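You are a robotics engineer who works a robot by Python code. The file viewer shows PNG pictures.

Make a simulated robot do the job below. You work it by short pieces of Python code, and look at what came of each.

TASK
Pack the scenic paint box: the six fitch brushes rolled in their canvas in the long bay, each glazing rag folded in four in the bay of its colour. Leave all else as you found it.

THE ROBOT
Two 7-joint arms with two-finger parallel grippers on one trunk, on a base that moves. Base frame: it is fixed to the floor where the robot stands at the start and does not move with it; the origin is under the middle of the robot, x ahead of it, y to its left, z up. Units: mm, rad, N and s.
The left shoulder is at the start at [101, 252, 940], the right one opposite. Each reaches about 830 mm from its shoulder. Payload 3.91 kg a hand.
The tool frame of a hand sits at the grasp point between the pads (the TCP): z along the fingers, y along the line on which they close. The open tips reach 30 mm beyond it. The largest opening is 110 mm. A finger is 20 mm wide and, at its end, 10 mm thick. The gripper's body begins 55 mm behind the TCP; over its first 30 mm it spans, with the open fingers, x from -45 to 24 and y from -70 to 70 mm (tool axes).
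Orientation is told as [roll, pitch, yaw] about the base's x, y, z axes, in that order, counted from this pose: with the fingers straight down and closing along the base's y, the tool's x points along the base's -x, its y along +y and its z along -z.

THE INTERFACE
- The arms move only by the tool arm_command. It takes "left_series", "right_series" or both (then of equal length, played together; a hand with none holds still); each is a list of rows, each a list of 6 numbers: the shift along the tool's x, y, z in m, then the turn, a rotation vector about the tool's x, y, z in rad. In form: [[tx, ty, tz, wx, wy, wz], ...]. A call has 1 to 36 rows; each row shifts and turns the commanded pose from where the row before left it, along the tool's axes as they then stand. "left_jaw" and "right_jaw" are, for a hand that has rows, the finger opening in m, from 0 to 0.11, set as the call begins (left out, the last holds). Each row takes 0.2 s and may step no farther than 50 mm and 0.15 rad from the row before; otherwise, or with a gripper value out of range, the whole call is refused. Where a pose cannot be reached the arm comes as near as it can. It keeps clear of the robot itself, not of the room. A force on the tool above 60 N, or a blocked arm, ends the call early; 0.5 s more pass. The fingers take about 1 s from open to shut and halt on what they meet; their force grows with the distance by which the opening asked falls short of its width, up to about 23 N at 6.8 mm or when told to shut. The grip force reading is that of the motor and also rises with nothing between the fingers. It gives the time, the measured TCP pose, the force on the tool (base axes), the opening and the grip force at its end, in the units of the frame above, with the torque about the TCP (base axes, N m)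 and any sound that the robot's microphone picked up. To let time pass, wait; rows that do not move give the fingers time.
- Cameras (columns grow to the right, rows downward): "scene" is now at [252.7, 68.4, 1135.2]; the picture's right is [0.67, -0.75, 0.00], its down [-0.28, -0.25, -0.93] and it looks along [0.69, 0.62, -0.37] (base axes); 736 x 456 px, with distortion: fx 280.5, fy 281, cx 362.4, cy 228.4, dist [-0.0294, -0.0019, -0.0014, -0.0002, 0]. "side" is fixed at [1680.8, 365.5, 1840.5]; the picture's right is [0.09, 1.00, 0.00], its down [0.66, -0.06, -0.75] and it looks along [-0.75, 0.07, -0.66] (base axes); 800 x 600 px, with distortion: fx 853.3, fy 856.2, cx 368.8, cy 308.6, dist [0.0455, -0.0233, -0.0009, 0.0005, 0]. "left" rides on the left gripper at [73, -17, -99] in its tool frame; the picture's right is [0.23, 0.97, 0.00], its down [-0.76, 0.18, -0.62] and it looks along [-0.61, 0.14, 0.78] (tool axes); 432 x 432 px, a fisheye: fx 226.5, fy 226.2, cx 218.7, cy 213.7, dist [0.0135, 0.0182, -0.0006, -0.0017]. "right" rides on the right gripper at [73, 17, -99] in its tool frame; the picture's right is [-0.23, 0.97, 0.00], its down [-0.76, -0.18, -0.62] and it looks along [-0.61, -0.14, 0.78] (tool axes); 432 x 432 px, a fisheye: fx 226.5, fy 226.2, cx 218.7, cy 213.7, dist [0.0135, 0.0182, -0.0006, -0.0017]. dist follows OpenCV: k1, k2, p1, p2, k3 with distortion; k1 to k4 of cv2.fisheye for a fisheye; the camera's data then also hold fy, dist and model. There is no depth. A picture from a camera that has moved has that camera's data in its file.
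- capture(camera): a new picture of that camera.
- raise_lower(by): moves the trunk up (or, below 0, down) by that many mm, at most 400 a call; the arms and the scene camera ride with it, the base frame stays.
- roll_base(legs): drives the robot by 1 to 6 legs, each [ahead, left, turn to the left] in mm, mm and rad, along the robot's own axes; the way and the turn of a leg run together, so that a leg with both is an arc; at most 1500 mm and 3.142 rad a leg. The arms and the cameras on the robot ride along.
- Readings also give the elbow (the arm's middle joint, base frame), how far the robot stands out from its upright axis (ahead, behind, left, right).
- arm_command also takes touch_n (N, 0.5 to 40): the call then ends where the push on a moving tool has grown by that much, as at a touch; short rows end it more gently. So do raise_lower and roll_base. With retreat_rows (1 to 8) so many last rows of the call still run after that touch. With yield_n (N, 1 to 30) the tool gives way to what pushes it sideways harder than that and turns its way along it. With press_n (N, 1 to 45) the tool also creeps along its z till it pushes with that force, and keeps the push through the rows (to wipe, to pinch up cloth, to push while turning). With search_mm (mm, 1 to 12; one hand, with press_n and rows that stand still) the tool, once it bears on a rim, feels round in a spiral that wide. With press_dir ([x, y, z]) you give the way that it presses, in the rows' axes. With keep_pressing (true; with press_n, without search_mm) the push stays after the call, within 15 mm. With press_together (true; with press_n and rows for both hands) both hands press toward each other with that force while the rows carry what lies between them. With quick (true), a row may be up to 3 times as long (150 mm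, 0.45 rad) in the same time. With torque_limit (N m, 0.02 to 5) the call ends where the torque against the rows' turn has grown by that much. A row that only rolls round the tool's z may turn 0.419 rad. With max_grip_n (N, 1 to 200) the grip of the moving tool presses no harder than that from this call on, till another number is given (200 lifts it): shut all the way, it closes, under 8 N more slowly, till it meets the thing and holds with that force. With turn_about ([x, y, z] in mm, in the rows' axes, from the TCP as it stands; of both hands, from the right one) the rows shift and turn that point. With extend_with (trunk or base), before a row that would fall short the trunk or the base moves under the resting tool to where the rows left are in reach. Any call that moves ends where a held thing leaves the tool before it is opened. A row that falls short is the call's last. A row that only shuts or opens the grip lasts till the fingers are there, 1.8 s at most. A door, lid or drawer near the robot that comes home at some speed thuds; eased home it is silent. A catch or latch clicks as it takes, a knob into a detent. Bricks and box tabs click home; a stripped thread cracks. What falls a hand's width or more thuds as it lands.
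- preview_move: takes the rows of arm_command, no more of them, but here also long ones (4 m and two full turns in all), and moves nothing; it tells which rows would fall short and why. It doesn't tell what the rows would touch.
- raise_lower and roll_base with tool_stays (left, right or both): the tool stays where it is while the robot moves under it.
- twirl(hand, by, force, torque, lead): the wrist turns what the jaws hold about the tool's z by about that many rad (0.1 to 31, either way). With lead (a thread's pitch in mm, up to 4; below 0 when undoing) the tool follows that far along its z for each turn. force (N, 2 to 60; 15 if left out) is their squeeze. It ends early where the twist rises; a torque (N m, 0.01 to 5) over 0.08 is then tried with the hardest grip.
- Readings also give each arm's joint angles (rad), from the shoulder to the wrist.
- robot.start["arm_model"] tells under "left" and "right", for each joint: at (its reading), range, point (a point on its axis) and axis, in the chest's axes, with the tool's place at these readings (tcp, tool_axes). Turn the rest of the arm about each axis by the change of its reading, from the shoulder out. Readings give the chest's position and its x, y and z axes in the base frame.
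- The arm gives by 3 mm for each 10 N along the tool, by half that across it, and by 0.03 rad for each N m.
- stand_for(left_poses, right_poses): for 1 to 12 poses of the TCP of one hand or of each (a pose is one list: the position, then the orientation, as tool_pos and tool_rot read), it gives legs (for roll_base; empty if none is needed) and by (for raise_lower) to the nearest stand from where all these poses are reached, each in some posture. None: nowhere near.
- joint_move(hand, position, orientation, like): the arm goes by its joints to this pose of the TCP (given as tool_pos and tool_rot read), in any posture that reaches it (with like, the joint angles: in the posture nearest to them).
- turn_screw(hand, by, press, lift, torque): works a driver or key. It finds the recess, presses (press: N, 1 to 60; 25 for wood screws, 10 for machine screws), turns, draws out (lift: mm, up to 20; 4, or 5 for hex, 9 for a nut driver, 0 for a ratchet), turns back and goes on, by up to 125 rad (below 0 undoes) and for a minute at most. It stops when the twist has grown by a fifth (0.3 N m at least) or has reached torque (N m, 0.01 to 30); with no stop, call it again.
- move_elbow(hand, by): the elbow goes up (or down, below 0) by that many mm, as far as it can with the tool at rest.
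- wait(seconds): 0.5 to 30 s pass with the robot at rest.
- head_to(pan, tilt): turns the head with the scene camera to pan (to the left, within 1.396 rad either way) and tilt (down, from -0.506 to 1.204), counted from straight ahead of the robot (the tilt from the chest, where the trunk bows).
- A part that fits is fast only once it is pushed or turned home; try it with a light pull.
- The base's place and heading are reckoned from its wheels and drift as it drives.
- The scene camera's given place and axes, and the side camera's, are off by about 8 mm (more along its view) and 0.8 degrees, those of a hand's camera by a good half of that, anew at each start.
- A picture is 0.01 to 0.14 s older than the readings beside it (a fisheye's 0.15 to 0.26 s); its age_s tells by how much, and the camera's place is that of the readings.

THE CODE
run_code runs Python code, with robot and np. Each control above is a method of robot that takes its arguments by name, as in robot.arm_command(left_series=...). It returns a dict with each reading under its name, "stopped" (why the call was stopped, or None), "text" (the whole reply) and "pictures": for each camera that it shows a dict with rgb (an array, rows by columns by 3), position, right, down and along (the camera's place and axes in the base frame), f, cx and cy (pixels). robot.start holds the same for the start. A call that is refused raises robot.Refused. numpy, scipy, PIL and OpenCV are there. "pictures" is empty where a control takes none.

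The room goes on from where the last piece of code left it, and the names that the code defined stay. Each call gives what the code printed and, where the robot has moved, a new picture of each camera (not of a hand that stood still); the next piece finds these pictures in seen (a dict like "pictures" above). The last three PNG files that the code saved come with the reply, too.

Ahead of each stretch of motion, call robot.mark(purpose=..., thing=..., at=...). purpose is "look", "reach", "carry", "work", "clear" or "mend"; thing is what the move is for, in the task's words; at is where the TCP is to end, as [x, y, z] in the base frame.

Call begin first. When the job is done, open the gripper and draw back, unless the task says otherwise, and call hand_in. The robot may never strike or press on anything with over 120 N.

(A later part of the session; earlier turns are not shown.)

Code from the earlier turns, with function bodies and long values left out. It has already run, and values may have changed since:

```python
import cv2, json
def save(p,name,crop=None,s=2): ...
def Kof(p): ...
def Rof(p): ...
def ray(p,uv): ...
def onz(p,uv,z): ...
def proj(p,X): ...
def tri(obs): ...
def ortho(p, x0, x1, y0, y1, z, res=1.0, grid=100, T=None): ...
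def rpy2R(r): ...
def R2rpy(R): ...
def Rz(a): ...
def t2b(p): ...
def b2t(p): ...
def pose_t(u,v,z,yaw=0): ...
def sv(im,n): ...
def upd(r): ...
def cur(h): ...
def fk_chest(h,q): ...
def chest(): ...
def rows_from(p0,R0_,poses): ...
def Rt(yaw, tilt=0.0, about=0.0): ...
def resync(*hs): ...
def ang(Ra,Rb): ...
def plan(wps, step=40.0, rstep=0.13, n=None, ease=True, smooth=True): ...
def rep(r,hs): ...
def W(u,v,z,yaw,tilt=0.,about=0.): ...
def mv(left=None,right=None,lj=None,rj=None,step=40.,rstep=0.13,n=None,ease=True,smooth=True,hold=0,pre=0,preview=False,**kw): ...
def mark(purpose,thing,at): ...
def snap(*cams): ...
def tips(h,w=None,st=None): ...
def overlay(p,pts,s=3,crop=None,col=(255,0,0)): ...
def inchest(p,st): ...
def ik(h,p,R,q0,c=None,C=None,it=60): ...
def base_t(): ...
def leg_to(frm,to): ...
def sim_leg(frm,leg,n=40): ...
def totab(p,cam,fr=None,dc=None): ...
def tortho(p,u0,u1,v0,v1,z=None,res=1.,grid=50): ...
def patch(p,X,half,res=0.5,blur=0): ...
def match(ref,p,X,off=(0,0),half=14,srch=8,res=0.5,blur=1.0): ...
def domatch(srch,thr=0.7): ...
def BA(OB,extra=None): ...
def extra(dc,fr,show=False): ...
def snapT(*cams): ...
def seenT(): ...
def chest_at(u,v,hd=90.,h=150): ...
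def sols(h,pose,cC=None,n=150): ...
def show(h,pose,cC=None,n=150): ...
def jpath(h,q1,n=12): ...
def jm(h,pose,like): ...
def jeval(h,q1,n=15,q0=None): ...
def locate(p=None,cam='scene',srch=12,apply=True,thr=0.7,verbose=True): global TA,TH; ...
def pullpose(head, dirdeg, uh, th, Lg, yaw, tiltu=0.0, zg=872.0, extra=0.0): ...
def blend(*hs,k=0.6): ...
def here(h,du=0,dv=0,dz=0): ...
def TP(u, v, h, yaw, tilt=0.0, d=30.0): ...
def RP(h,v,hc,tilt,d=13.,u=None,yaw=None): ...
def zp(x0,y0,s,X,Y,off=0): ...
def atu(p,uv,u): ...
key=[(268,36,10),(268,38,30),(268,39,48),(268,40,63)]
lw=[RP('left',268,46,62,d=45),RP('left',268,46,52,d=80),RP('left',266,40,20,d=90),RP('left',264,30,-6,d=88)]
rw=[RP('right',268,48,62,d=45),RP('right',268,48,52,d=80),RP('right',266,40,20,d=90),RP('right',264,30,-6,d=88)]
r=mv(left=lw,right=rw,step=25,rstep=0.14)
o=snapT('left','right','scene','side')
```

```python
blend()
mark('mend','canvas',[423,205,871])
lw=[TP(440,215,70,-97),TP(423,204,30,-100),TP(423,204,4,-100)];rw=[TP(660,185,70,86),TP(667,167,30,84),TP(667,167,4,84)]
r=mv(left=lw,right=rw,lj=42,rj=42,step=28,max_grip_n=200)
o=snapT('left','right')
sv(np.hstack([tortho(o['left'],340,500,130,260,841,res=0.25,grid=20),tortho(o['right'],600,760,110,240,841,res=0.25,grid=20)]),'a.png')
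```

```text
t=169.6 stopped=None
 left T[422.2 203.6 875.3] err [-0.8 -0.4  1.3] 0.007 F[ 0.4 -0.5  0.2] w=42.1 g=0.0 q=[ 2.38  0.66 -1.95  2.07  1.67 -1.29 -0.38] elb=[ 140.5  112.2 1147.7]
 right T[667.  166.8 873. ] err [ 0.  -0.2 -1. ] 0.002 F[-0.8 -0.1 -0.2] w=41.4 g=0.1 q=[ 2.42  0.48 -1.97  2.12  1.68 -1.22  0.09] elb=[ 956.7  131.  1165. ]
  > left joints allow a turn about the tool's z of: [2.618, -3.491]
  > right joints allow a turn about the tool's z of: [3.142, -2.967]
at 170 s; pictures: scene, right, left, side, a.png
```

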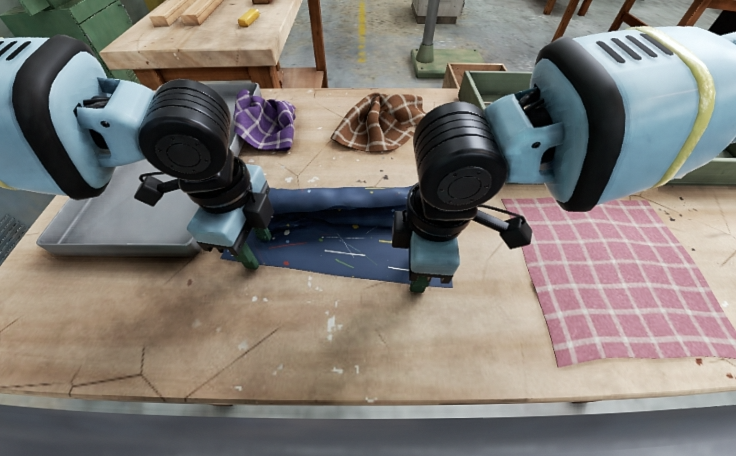

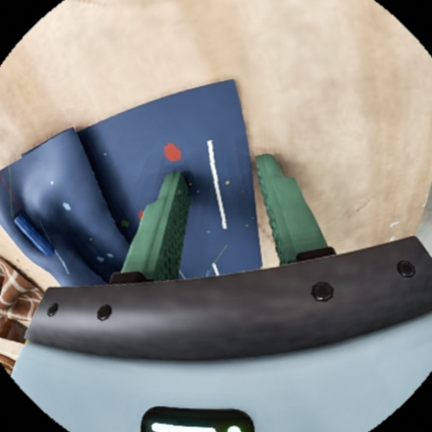

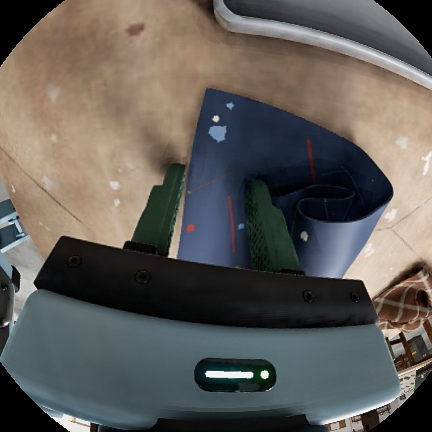

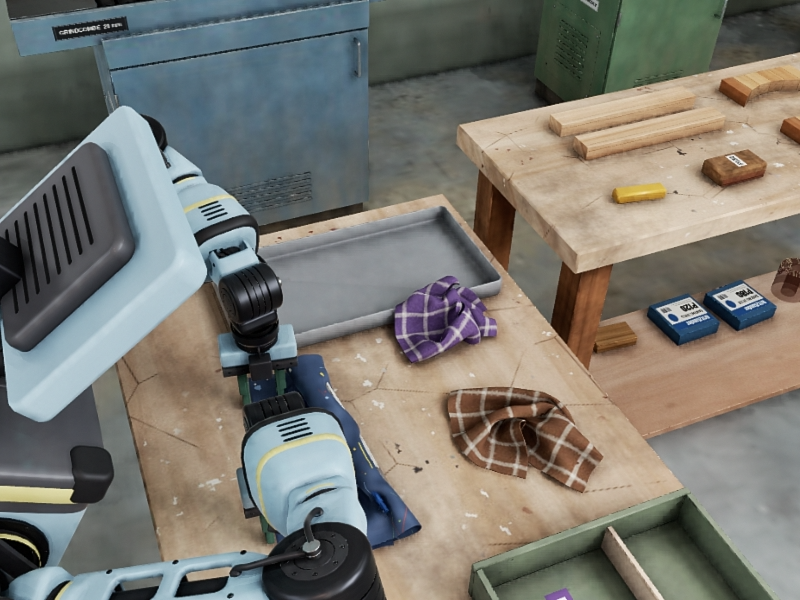

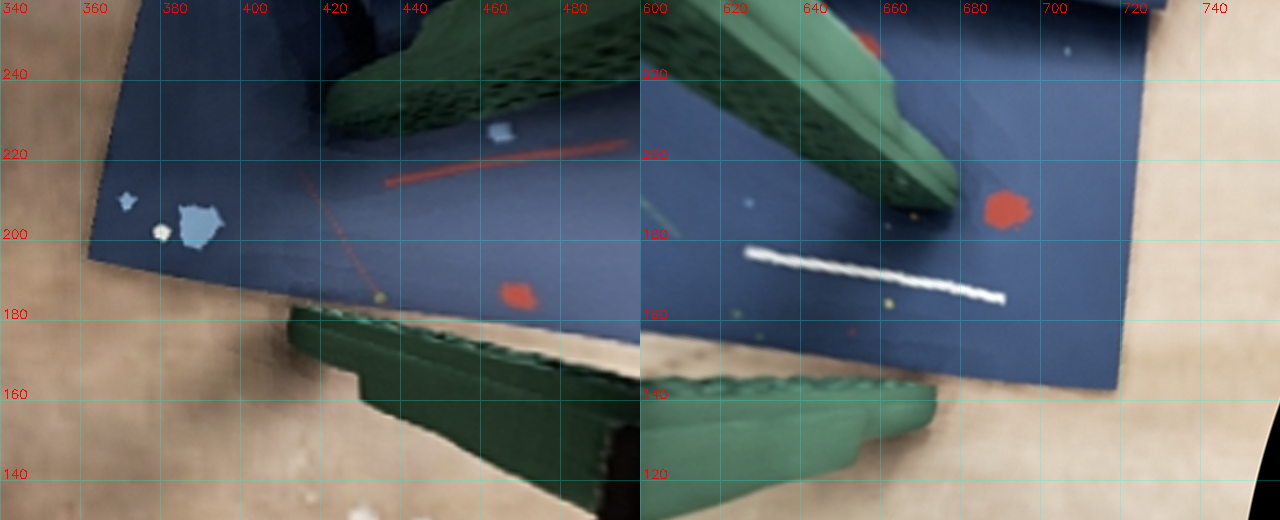

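```python
def pinch(hs,n=5.,rows=3):
    a={h:[] for h in hs}
    r=mv(**a,hold=rows,press_n=n)
    r=mv(**a,hold=3,press_n=n,**{('lj' if h=='left' else 'rj'):0 for h in hs})
    return r
r=pinch(['left','right'],5)
o=snapT('left','right')
sv(np.hstack([overlay(o['left'],None,2,(60,40,420,280)),overlay(o['right'],None,2,(0,40,360,280))]),'a.png')
```

```text
t=170.5 stopped=None
 left T[423.5 203.  870.9] err [ 0.5 -1.  -3.1] 0.007 F[-1.3 -0.6  3.3] w=42.1 g=0.2 q=[ 2.37  0.66 -1.95  2.07  1.65 -1.28 -0.37] elb=[ 141.5  112.5 1148.3]
 right T[667.6 167.3 870.2] err [ 0.6  0.3 -3.8] 0.007 F[ 0.6 -0.9  5.8] w=41.6 g=0.0 q=[ 2.42  0.48 -1.97  2.12  1.67 -1.22  0.09] elb=[ 957.1  131.8 1164.7]
  > left joints allow a turn about the tool's z of: [2.618, -3.316]
  > right joints allow a turn about the tool's z of: [3.142, -2.967]
  resync left
  resync right
t=176.1 stopped=None
 left T[423.7 202.8 870.9] err [ 0.2 -0.2  0. ] 0.007 F[-0.6  0.2  3.3] w=3.5 g=3.7 q=[ 2.37  0.66 -1.95  2.07  1.65 -1.29 -0.38] elb=[ 140.2  111.7 1145.6]
 right T[667.3 167.6 870.3] err [-0.3  0.3  0.1] 0.006 F[0.5 0.6 5.8] w=2.7 g=22.0 q=[ 2.42  0.48 -1.97  2.12  1.67 -1.22  0.1 ] elb=[ 954.6  131.5 1167.2]
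  > left joints allow a turn about the tool's z of: [2.618, -3.316]
  > right joints allow a turn about the tool's z of: [3.142, -2.967]
  resync left
  resync right
at 176 s; pictures: scene, right, left, side, a.png
```

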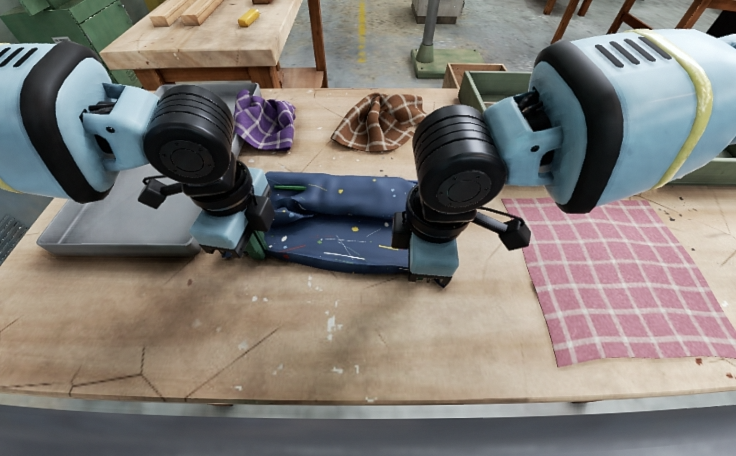

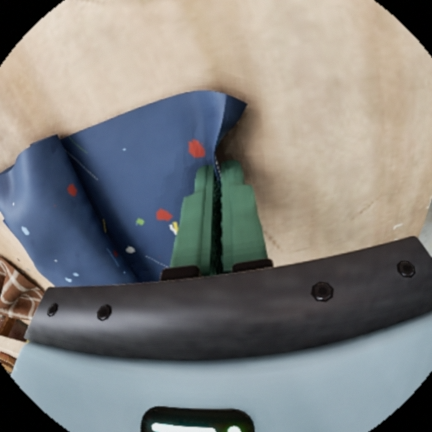

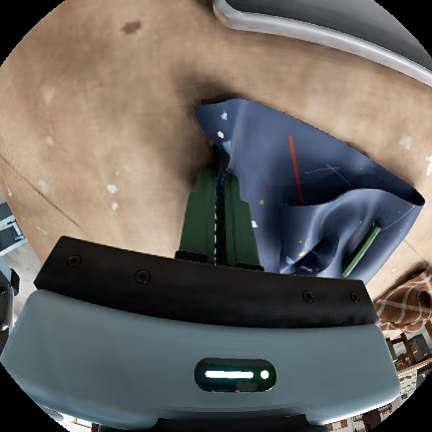

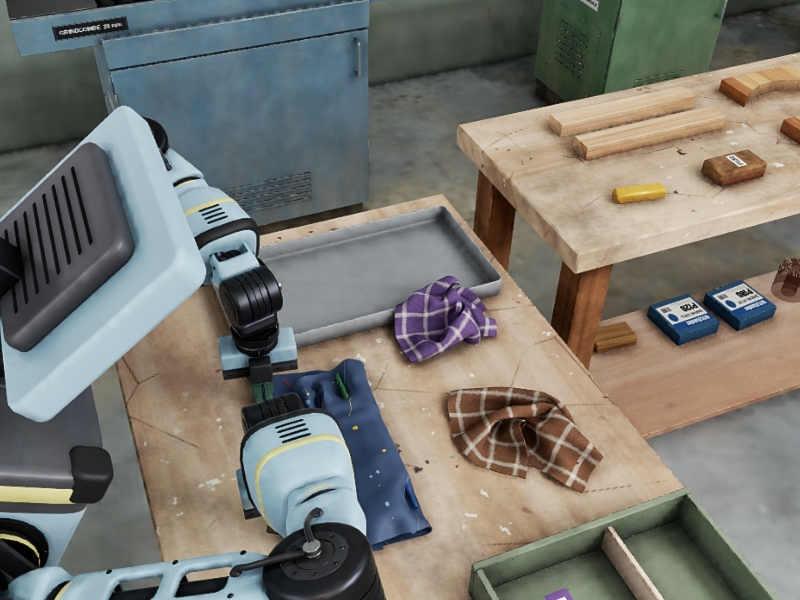

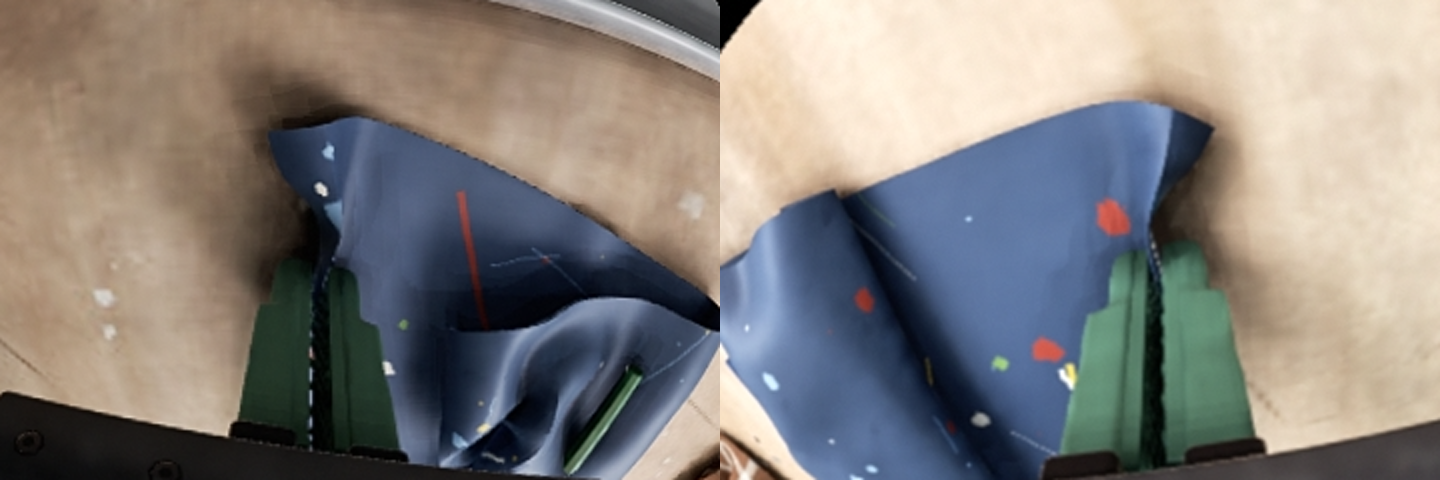

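```python
o=snapT('left','right','scene','side')
sv(np.hstack([overlay(o['scene'],None,5,(240,150,440,320)),overlay(o['side'],None,4,(260,345,450,557))[:850].repeat(1,0) if False else cv2.resize(overlay(o['side'],None,4,(260,345,450,557)),(762,850))]),'a.png')
sv(np.hstack([overlay(o['left'],None,4,(230,120,432,290)),overlay(o['right'],None,4,(0,120,202,290))]),'b.png')
```

```text
at 176 s; pictures: a.png, b.png
```

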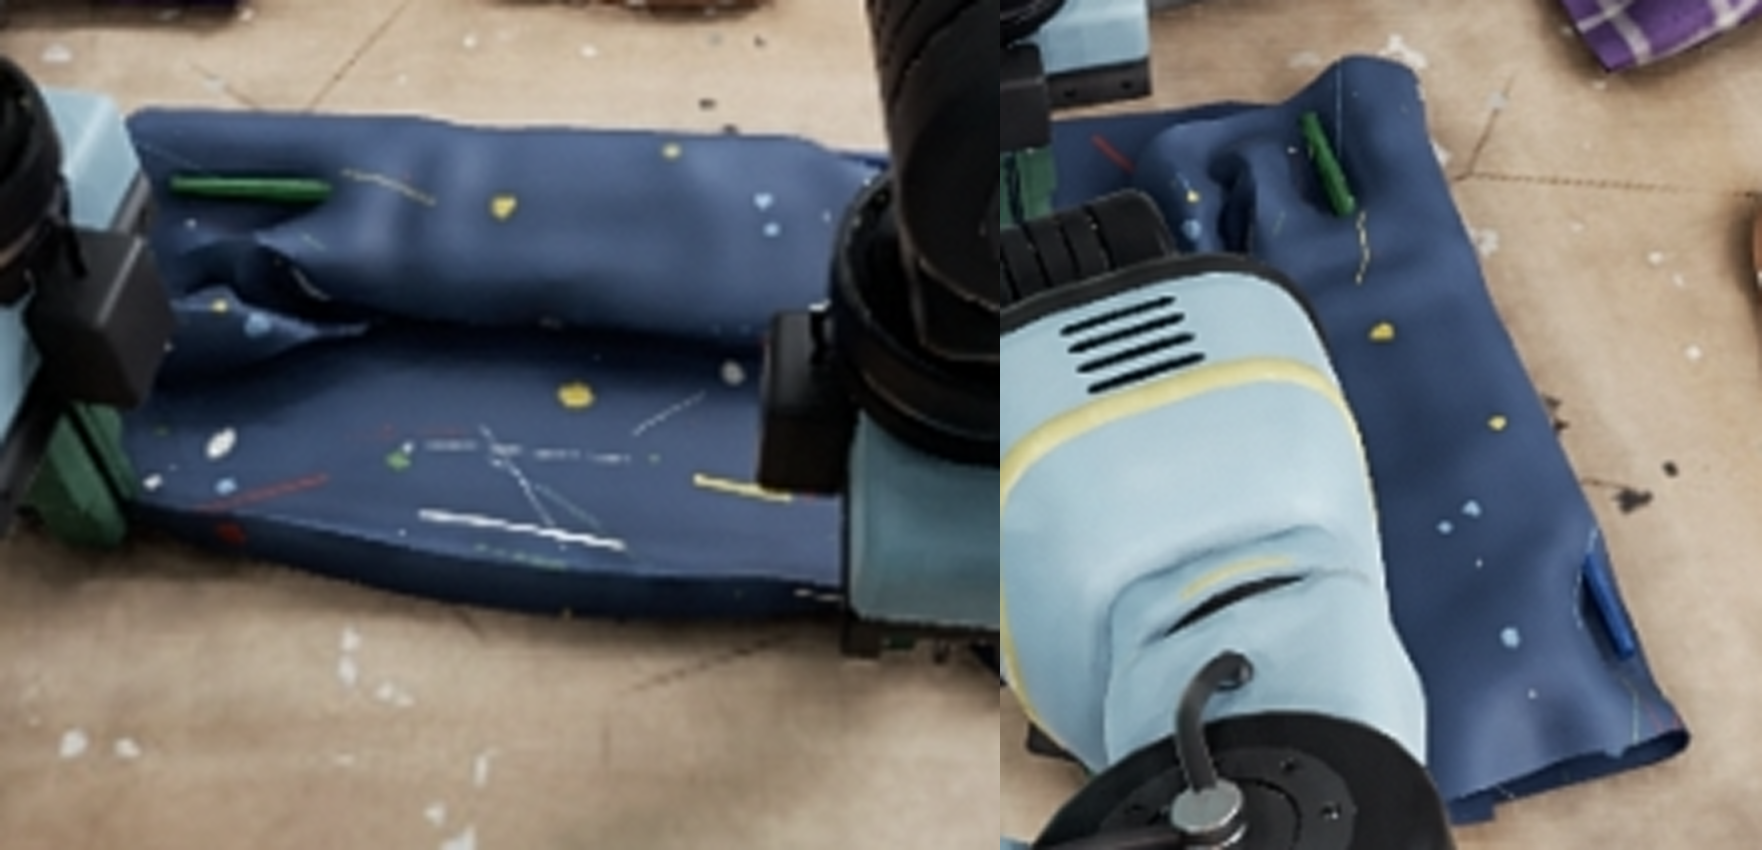

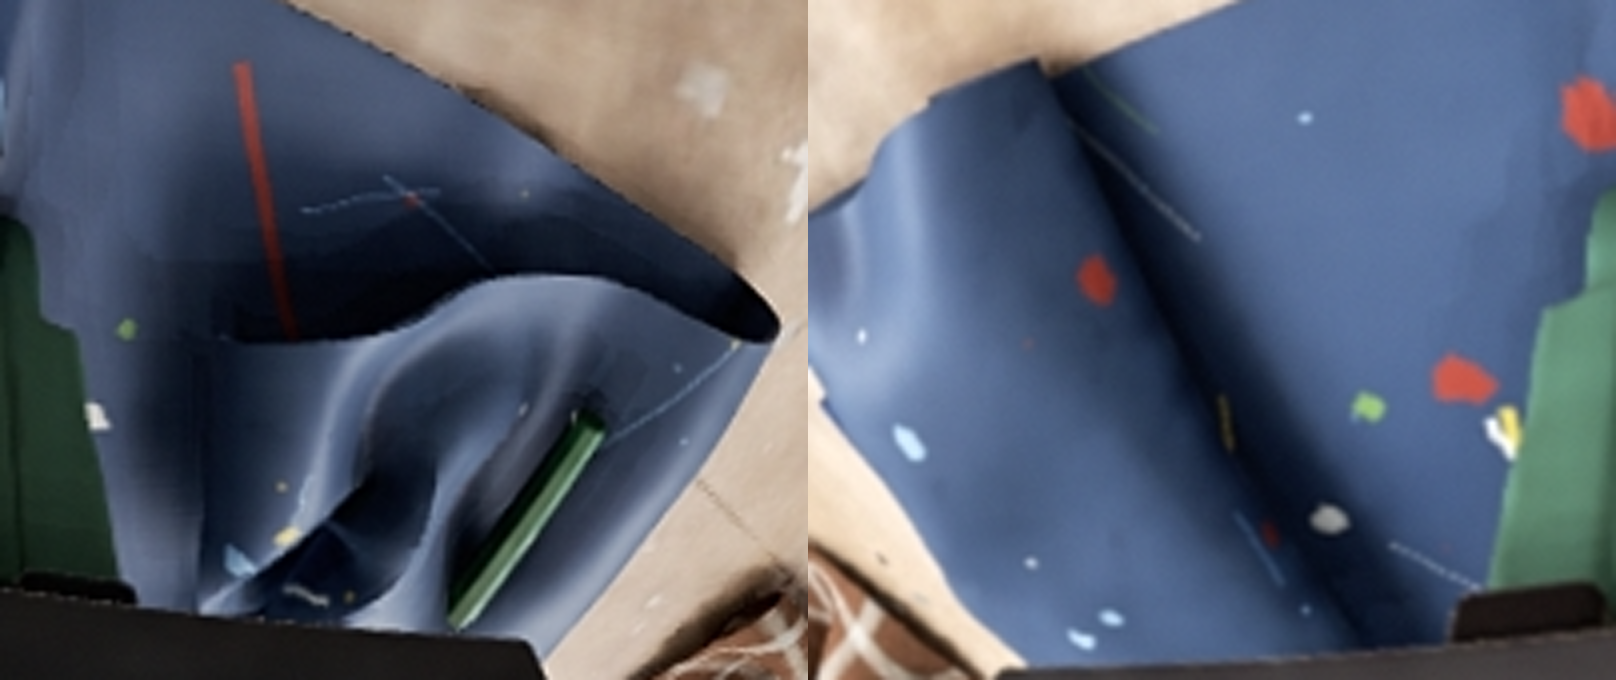

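```python
mark('mend','canvas',[447,250,1080])
lw=[TP(428,212,25,-98),TP(440,238,80,-93,5),TP(447,252,140,-90,12)];rw=[TP(671,184,25,85),TP(684,228,80,88,5),TP(691,252,140,90,12)]
r=mv(left=lw,right=rw,step=16,lj=0,rj=0)
o=snapT('left','right','scene','side')
sv(np.hstack([overlay(o['side'],None,4,(240,320,470,560))]),'a.png')
```

```text
t=178.9 stopped=None
 left T[ 447.2  248.9 1006.3] err [ 0.2  3.2 -3. ] 0.011 F[ 0.8  0.7 -0.3] w=2.6 g=3.2 q=[ 2.6   0.59 -1.81  1.96  1.76 -1.42 -0.25] elb=[ 159.7   97.9 1214.1]
 right T[ 691.7  244.6 1006.2] err [ 0.7 -1.1 -3.1] 0.012 F[-0.7 -0.1  0.2] w=2.7 g=21.7 q=[ 2.62  0.56 -1.83  1.95  1.78 -1.4  -0.24] elb=[ 978.7  100.9 1221. ]
  > left joints allow a turn about the tool's z of: [2.793, -3.316]
  > right joints allow a turn about the tool's z of: [3.316, -2.793]
at 179 s; pictures: scene, right, left, side, a.png
```

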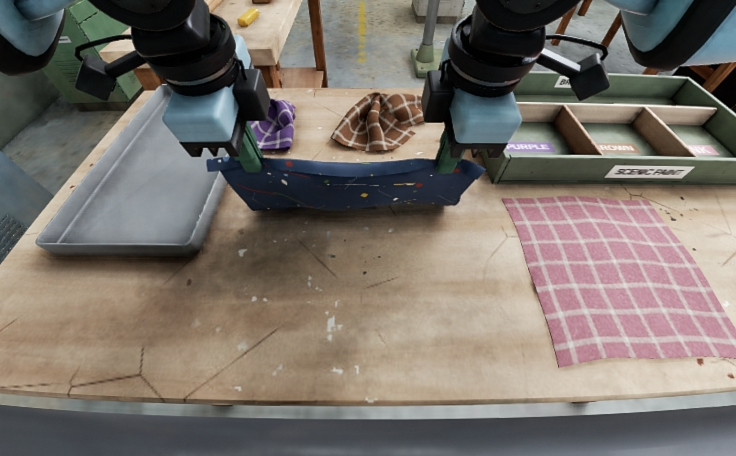

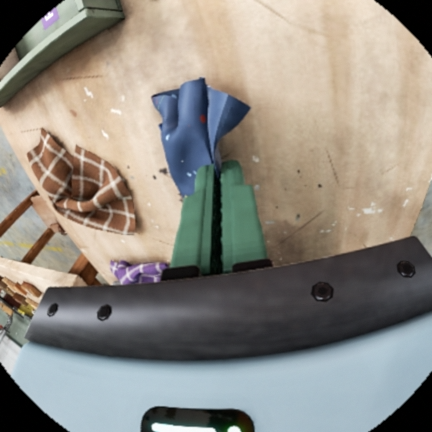

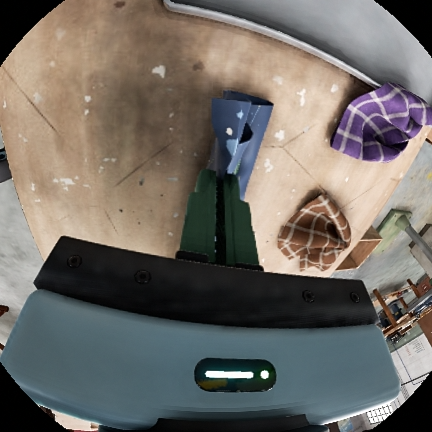

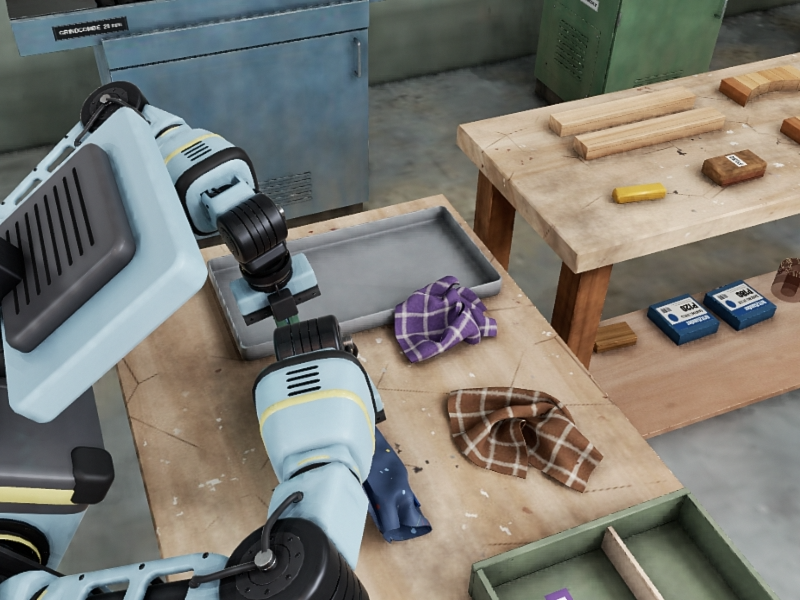

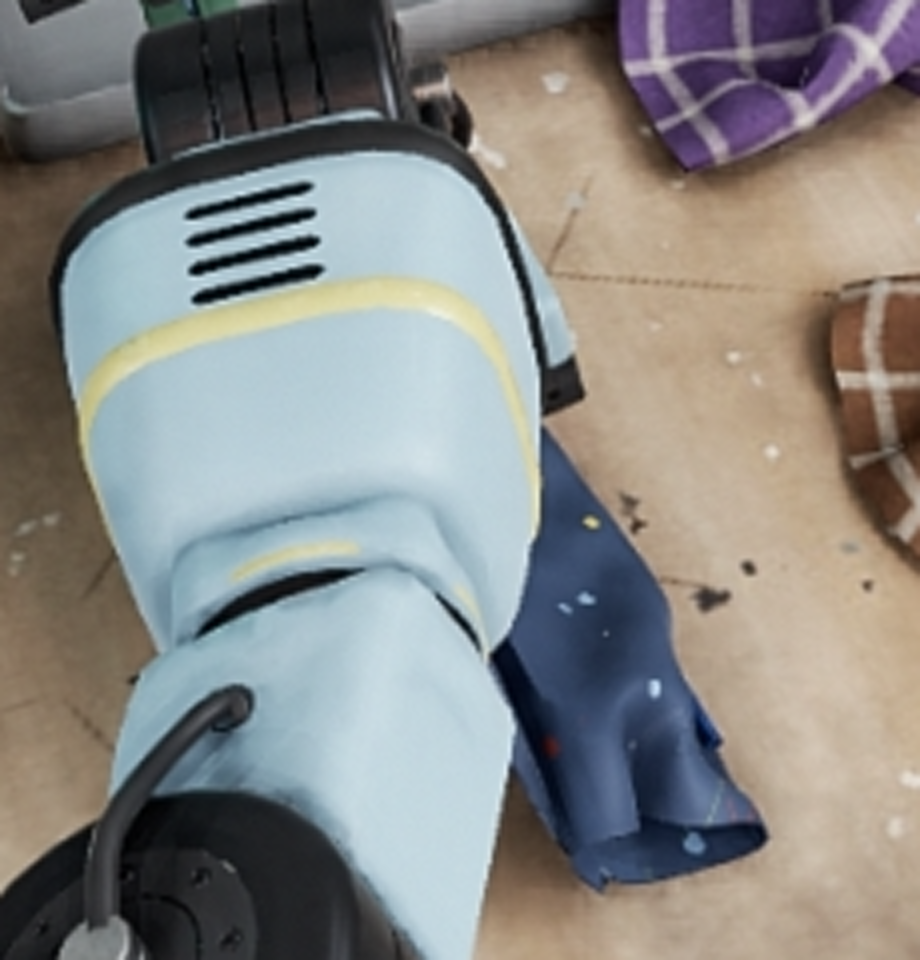

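```python
blend()
r=mv(left=[TP(447,245,205,-90,22)],right=[TP(690,245,205,90,22)],step=11)
o=snapT('left','right','scene','side')
sv(np.hstack([overlay(o['side'],None,4,(240,320,470,560)),overlay(o['right'],None,4,(100,40,300,280))]),'a.png')
```

```text
t=184.1 stopped=None
 left T[ 447.1  234.1 1072. ] err [ 0.1  0.3 -0.8] 0.005 F[ 0.6 -0.2  0.1] w=2.6 g=3.3 q=[ 2.63  0.64 -1.62  2.04  1.68 -1.55 -0.16] elb=[ 149.5   91.  1223.2]
 right T[ 688.5  236.  1071.6] err [-1.5  2.2 -1.2] 0.006 F[ 0.4 -0.1  0.7] w=2.7 g=22.0 q=[ 2.66  0.59 -1.66  2.02  1.7  -1.52 -0.16] elb=[ 987.1   88.  1232.8]
  > left joints allow a turn about the tool's z of: [2.793, -3.142]
  > right joints allow a turn about the tool's z of: [3.142, -2.793]
at 185 s; pictures: scene, right, left, side, a.png
```

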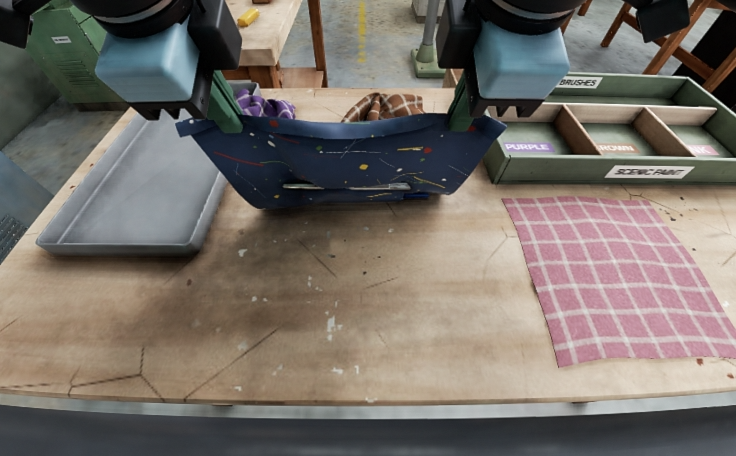

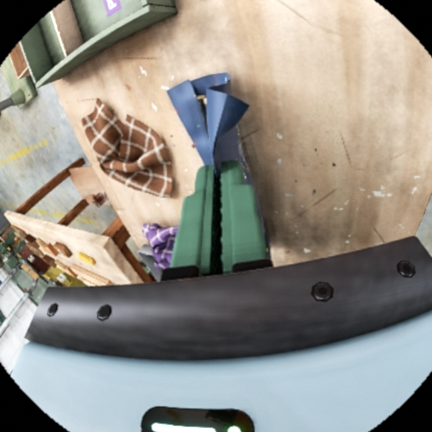

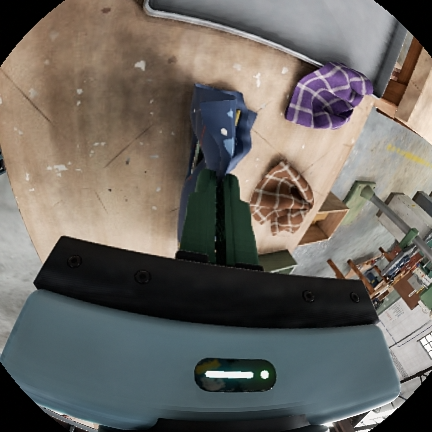

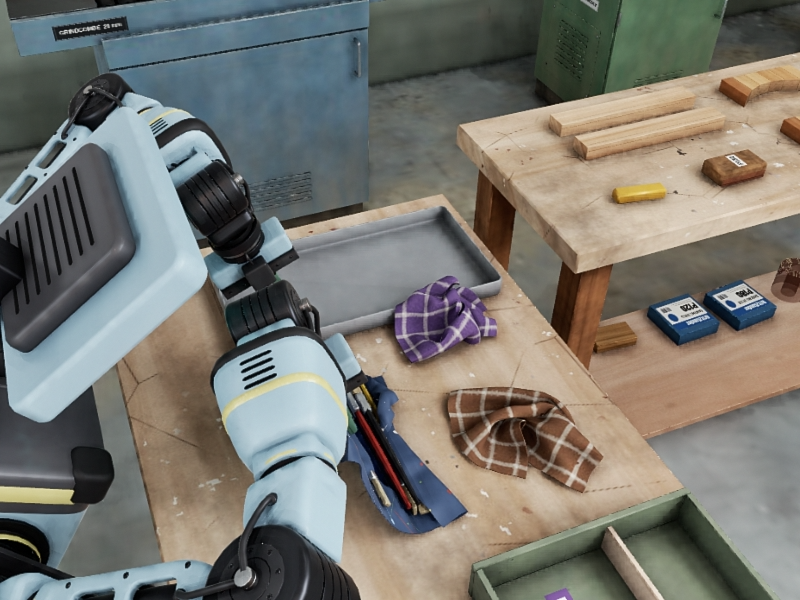

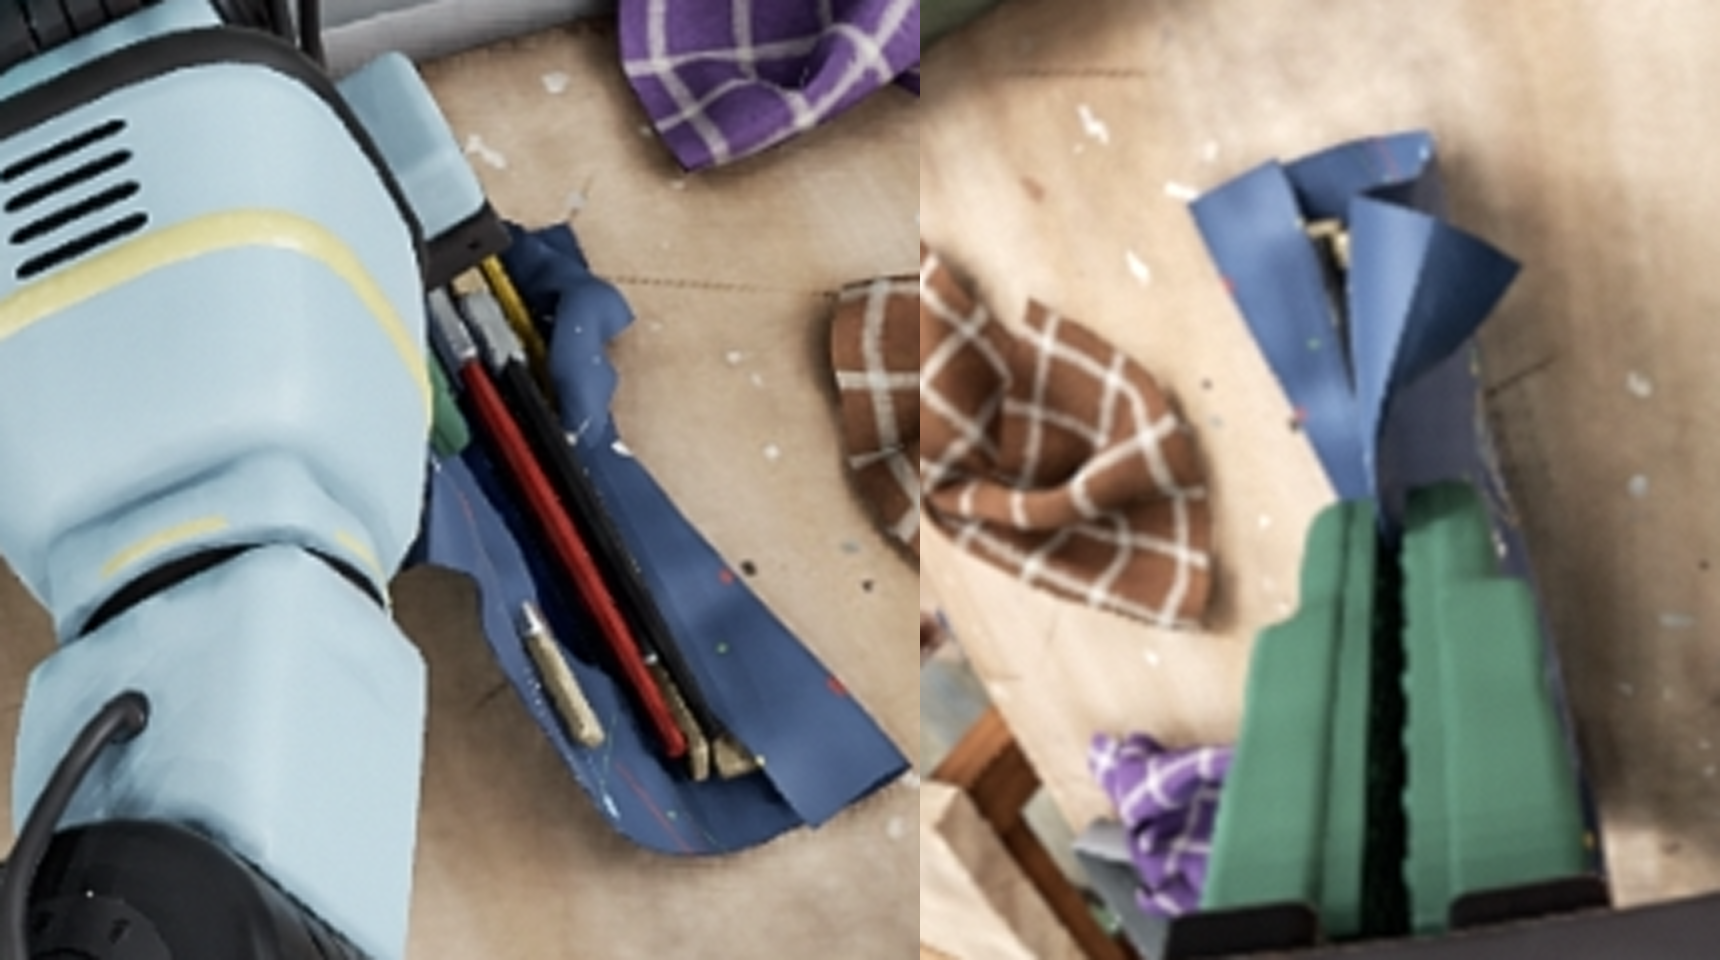

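```python
blend()
pts=[(200,192,16),(150,160,6),(108,108,-5),(85,55,-12),(76,12,-15)]
lw=[TP(447,v,h,-90,t) for v,h,t in pts];rw=[TP(690,v,h,90,t) for v,h,t in pts]
r=mv(left=lw,right=rw,preview=True,step=20)
if 'short' not in r['text']:
    r=mv(left=lw,right=rw,step=20)
    o=snapT('left','right','scene','side')
    sv(np.hstack([overlay(o['side'],None,4,(200,330,480,580))]),'a.png')
```

```text
15 rows: every row is in reach
t=188.4 stopped=None
 left T[448.4  84.4 881.9] err [1.4 0.6 0.9] 0.008 F[0.7 0.4 0.4] w=2.6 g=3.1 q=[ 2.28  0.65 -1.8   2.29  1.85 -1.38  0.02] elb=[ 142.7  120.1 1122.4]
 right T[689.9  84.3 881.9] err [-0.1  0.5  0.9] 0.006 F[-0.5 -0.2  0. ] w=2.7 g=22.5 q=[ 2.31  0.6  -1.83  2.27  1.87 -1.35  0.01] elb=[ 990.6  123.1 1128.5]
  > left joints allow a turn about the tool's z of: [2.967, -3.491]
  > right joints allow a turn about the tool's z of: [3.491, -2.967]
at 188 s; pictures: scene, right, left, side, a.png
```

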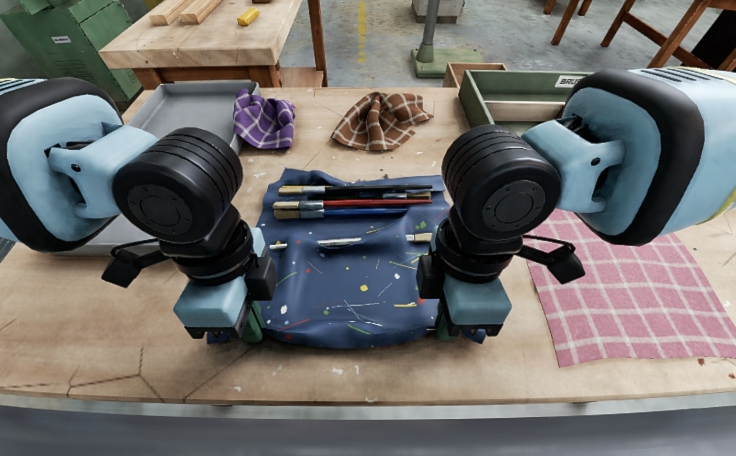

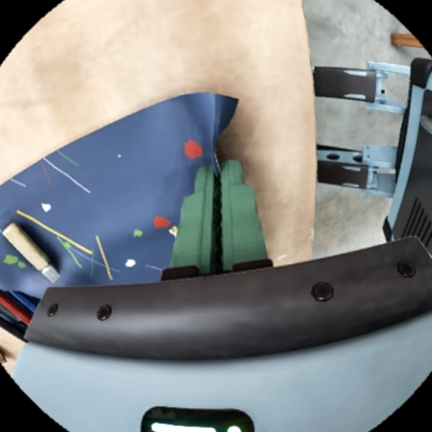

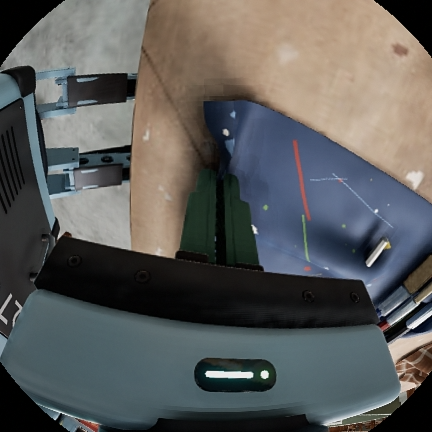

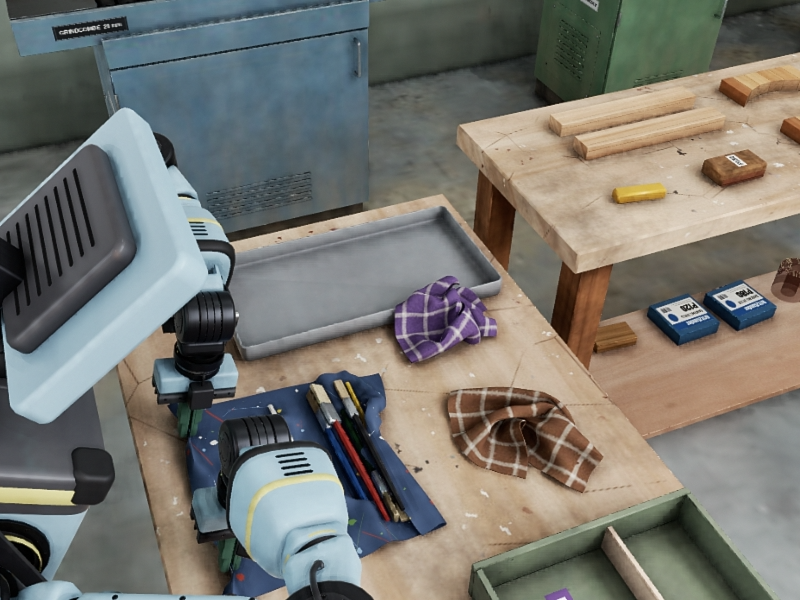

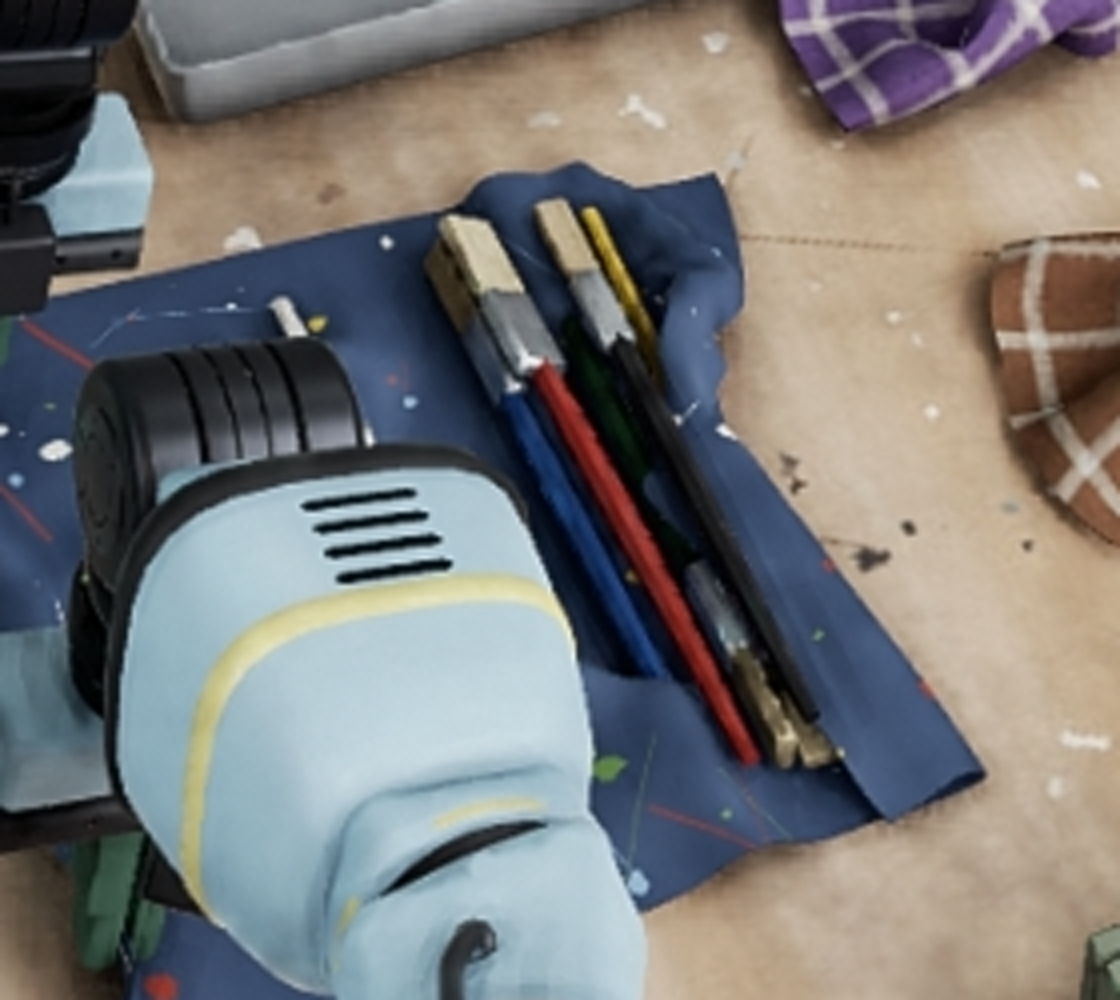

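```python
blend()
r=mv(left=[TP(447,74,8,-90,-15)],right=[TP(690,74,8,90,-15)],lj=20,rj=20,hold=2)
lw=[TP(447,62,35,-90,-18),TP(455,110,85,-90,-8),TP(470,190,105,-90,0)];rw=[TP(690,62,35,90,-18),TP(690,110,85,90,-8),TP(690,195,105,90,0)]
r=mv(left=lw,right=rw,step=32)
o=snapT('left','right','scene','side')
sv(np.vstack([tortho(o['scene'],360,780,0,420,846,res=0.35,grid=20)]),'a.png')
sv(np.vstack([tortho(o['left'],360,780,170,420,846,res=0.35,grid=20),tortho(o['right'],360,780,170,420,846,res=0.35,grid=20)]),'b.png')
```

```text
t=189.1 stopped=None
 left T[446.5  81.1 877.3] err [-0.5 -0.6  0.3] 0.005 F[0.2 0.9 1.1] w=19.9 g=0.1 q=[ 2.27  0.65 -1.8   2.29  1.84 -1.37  0.01] elb=[ 142.9  122.6 1116.9]
 right T[690.4  82.6 876.9] err [ 0.4  0.8 -0.1] 0.006 F[-0.1  1.  -0.1] w=19.7 g=0.0 q=[ 2.3   0.6  -1.83  2.27  1.86 -1.35  0.01] elb=[ 993.5  121.6 1127.7]
  > left joints allow a turn about the tool's z of: [2.967, -3.491]
  > right joints allow a turn about the tool's z of: [3.491, -2.967]
t=191.0 stopped=None
 left T[471.  191.4 975.5] err [1.  1.4 0.5] 0.008 F[ 0.6 -0.3 -0.1] w=19.9 g=0.0 q=[ 2.44  0.56 -1.69  2.02  1.85 -1.51 -0.13] elb=[ 173.   122.2 1174.3]
 right T[691.  194.2 975.6] err [ 1.  -0.8  0.6] 0.002 F[-0.5  0.1 -1.2] w=19.7 g=0.0 q=[ 2.47  0.59 -1.72  2.02  1.86 -1.49 -0.18] elb=[ 987.1  108.9 1183.3]
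  > left joints allow a turn about the tool's z of: [2.793, -3.316]
  > right joints allow a turn about the tool's z of: [3.316, -2.793]
at 191 s; pictures: scene, right, left, side, a.png, b.png
```

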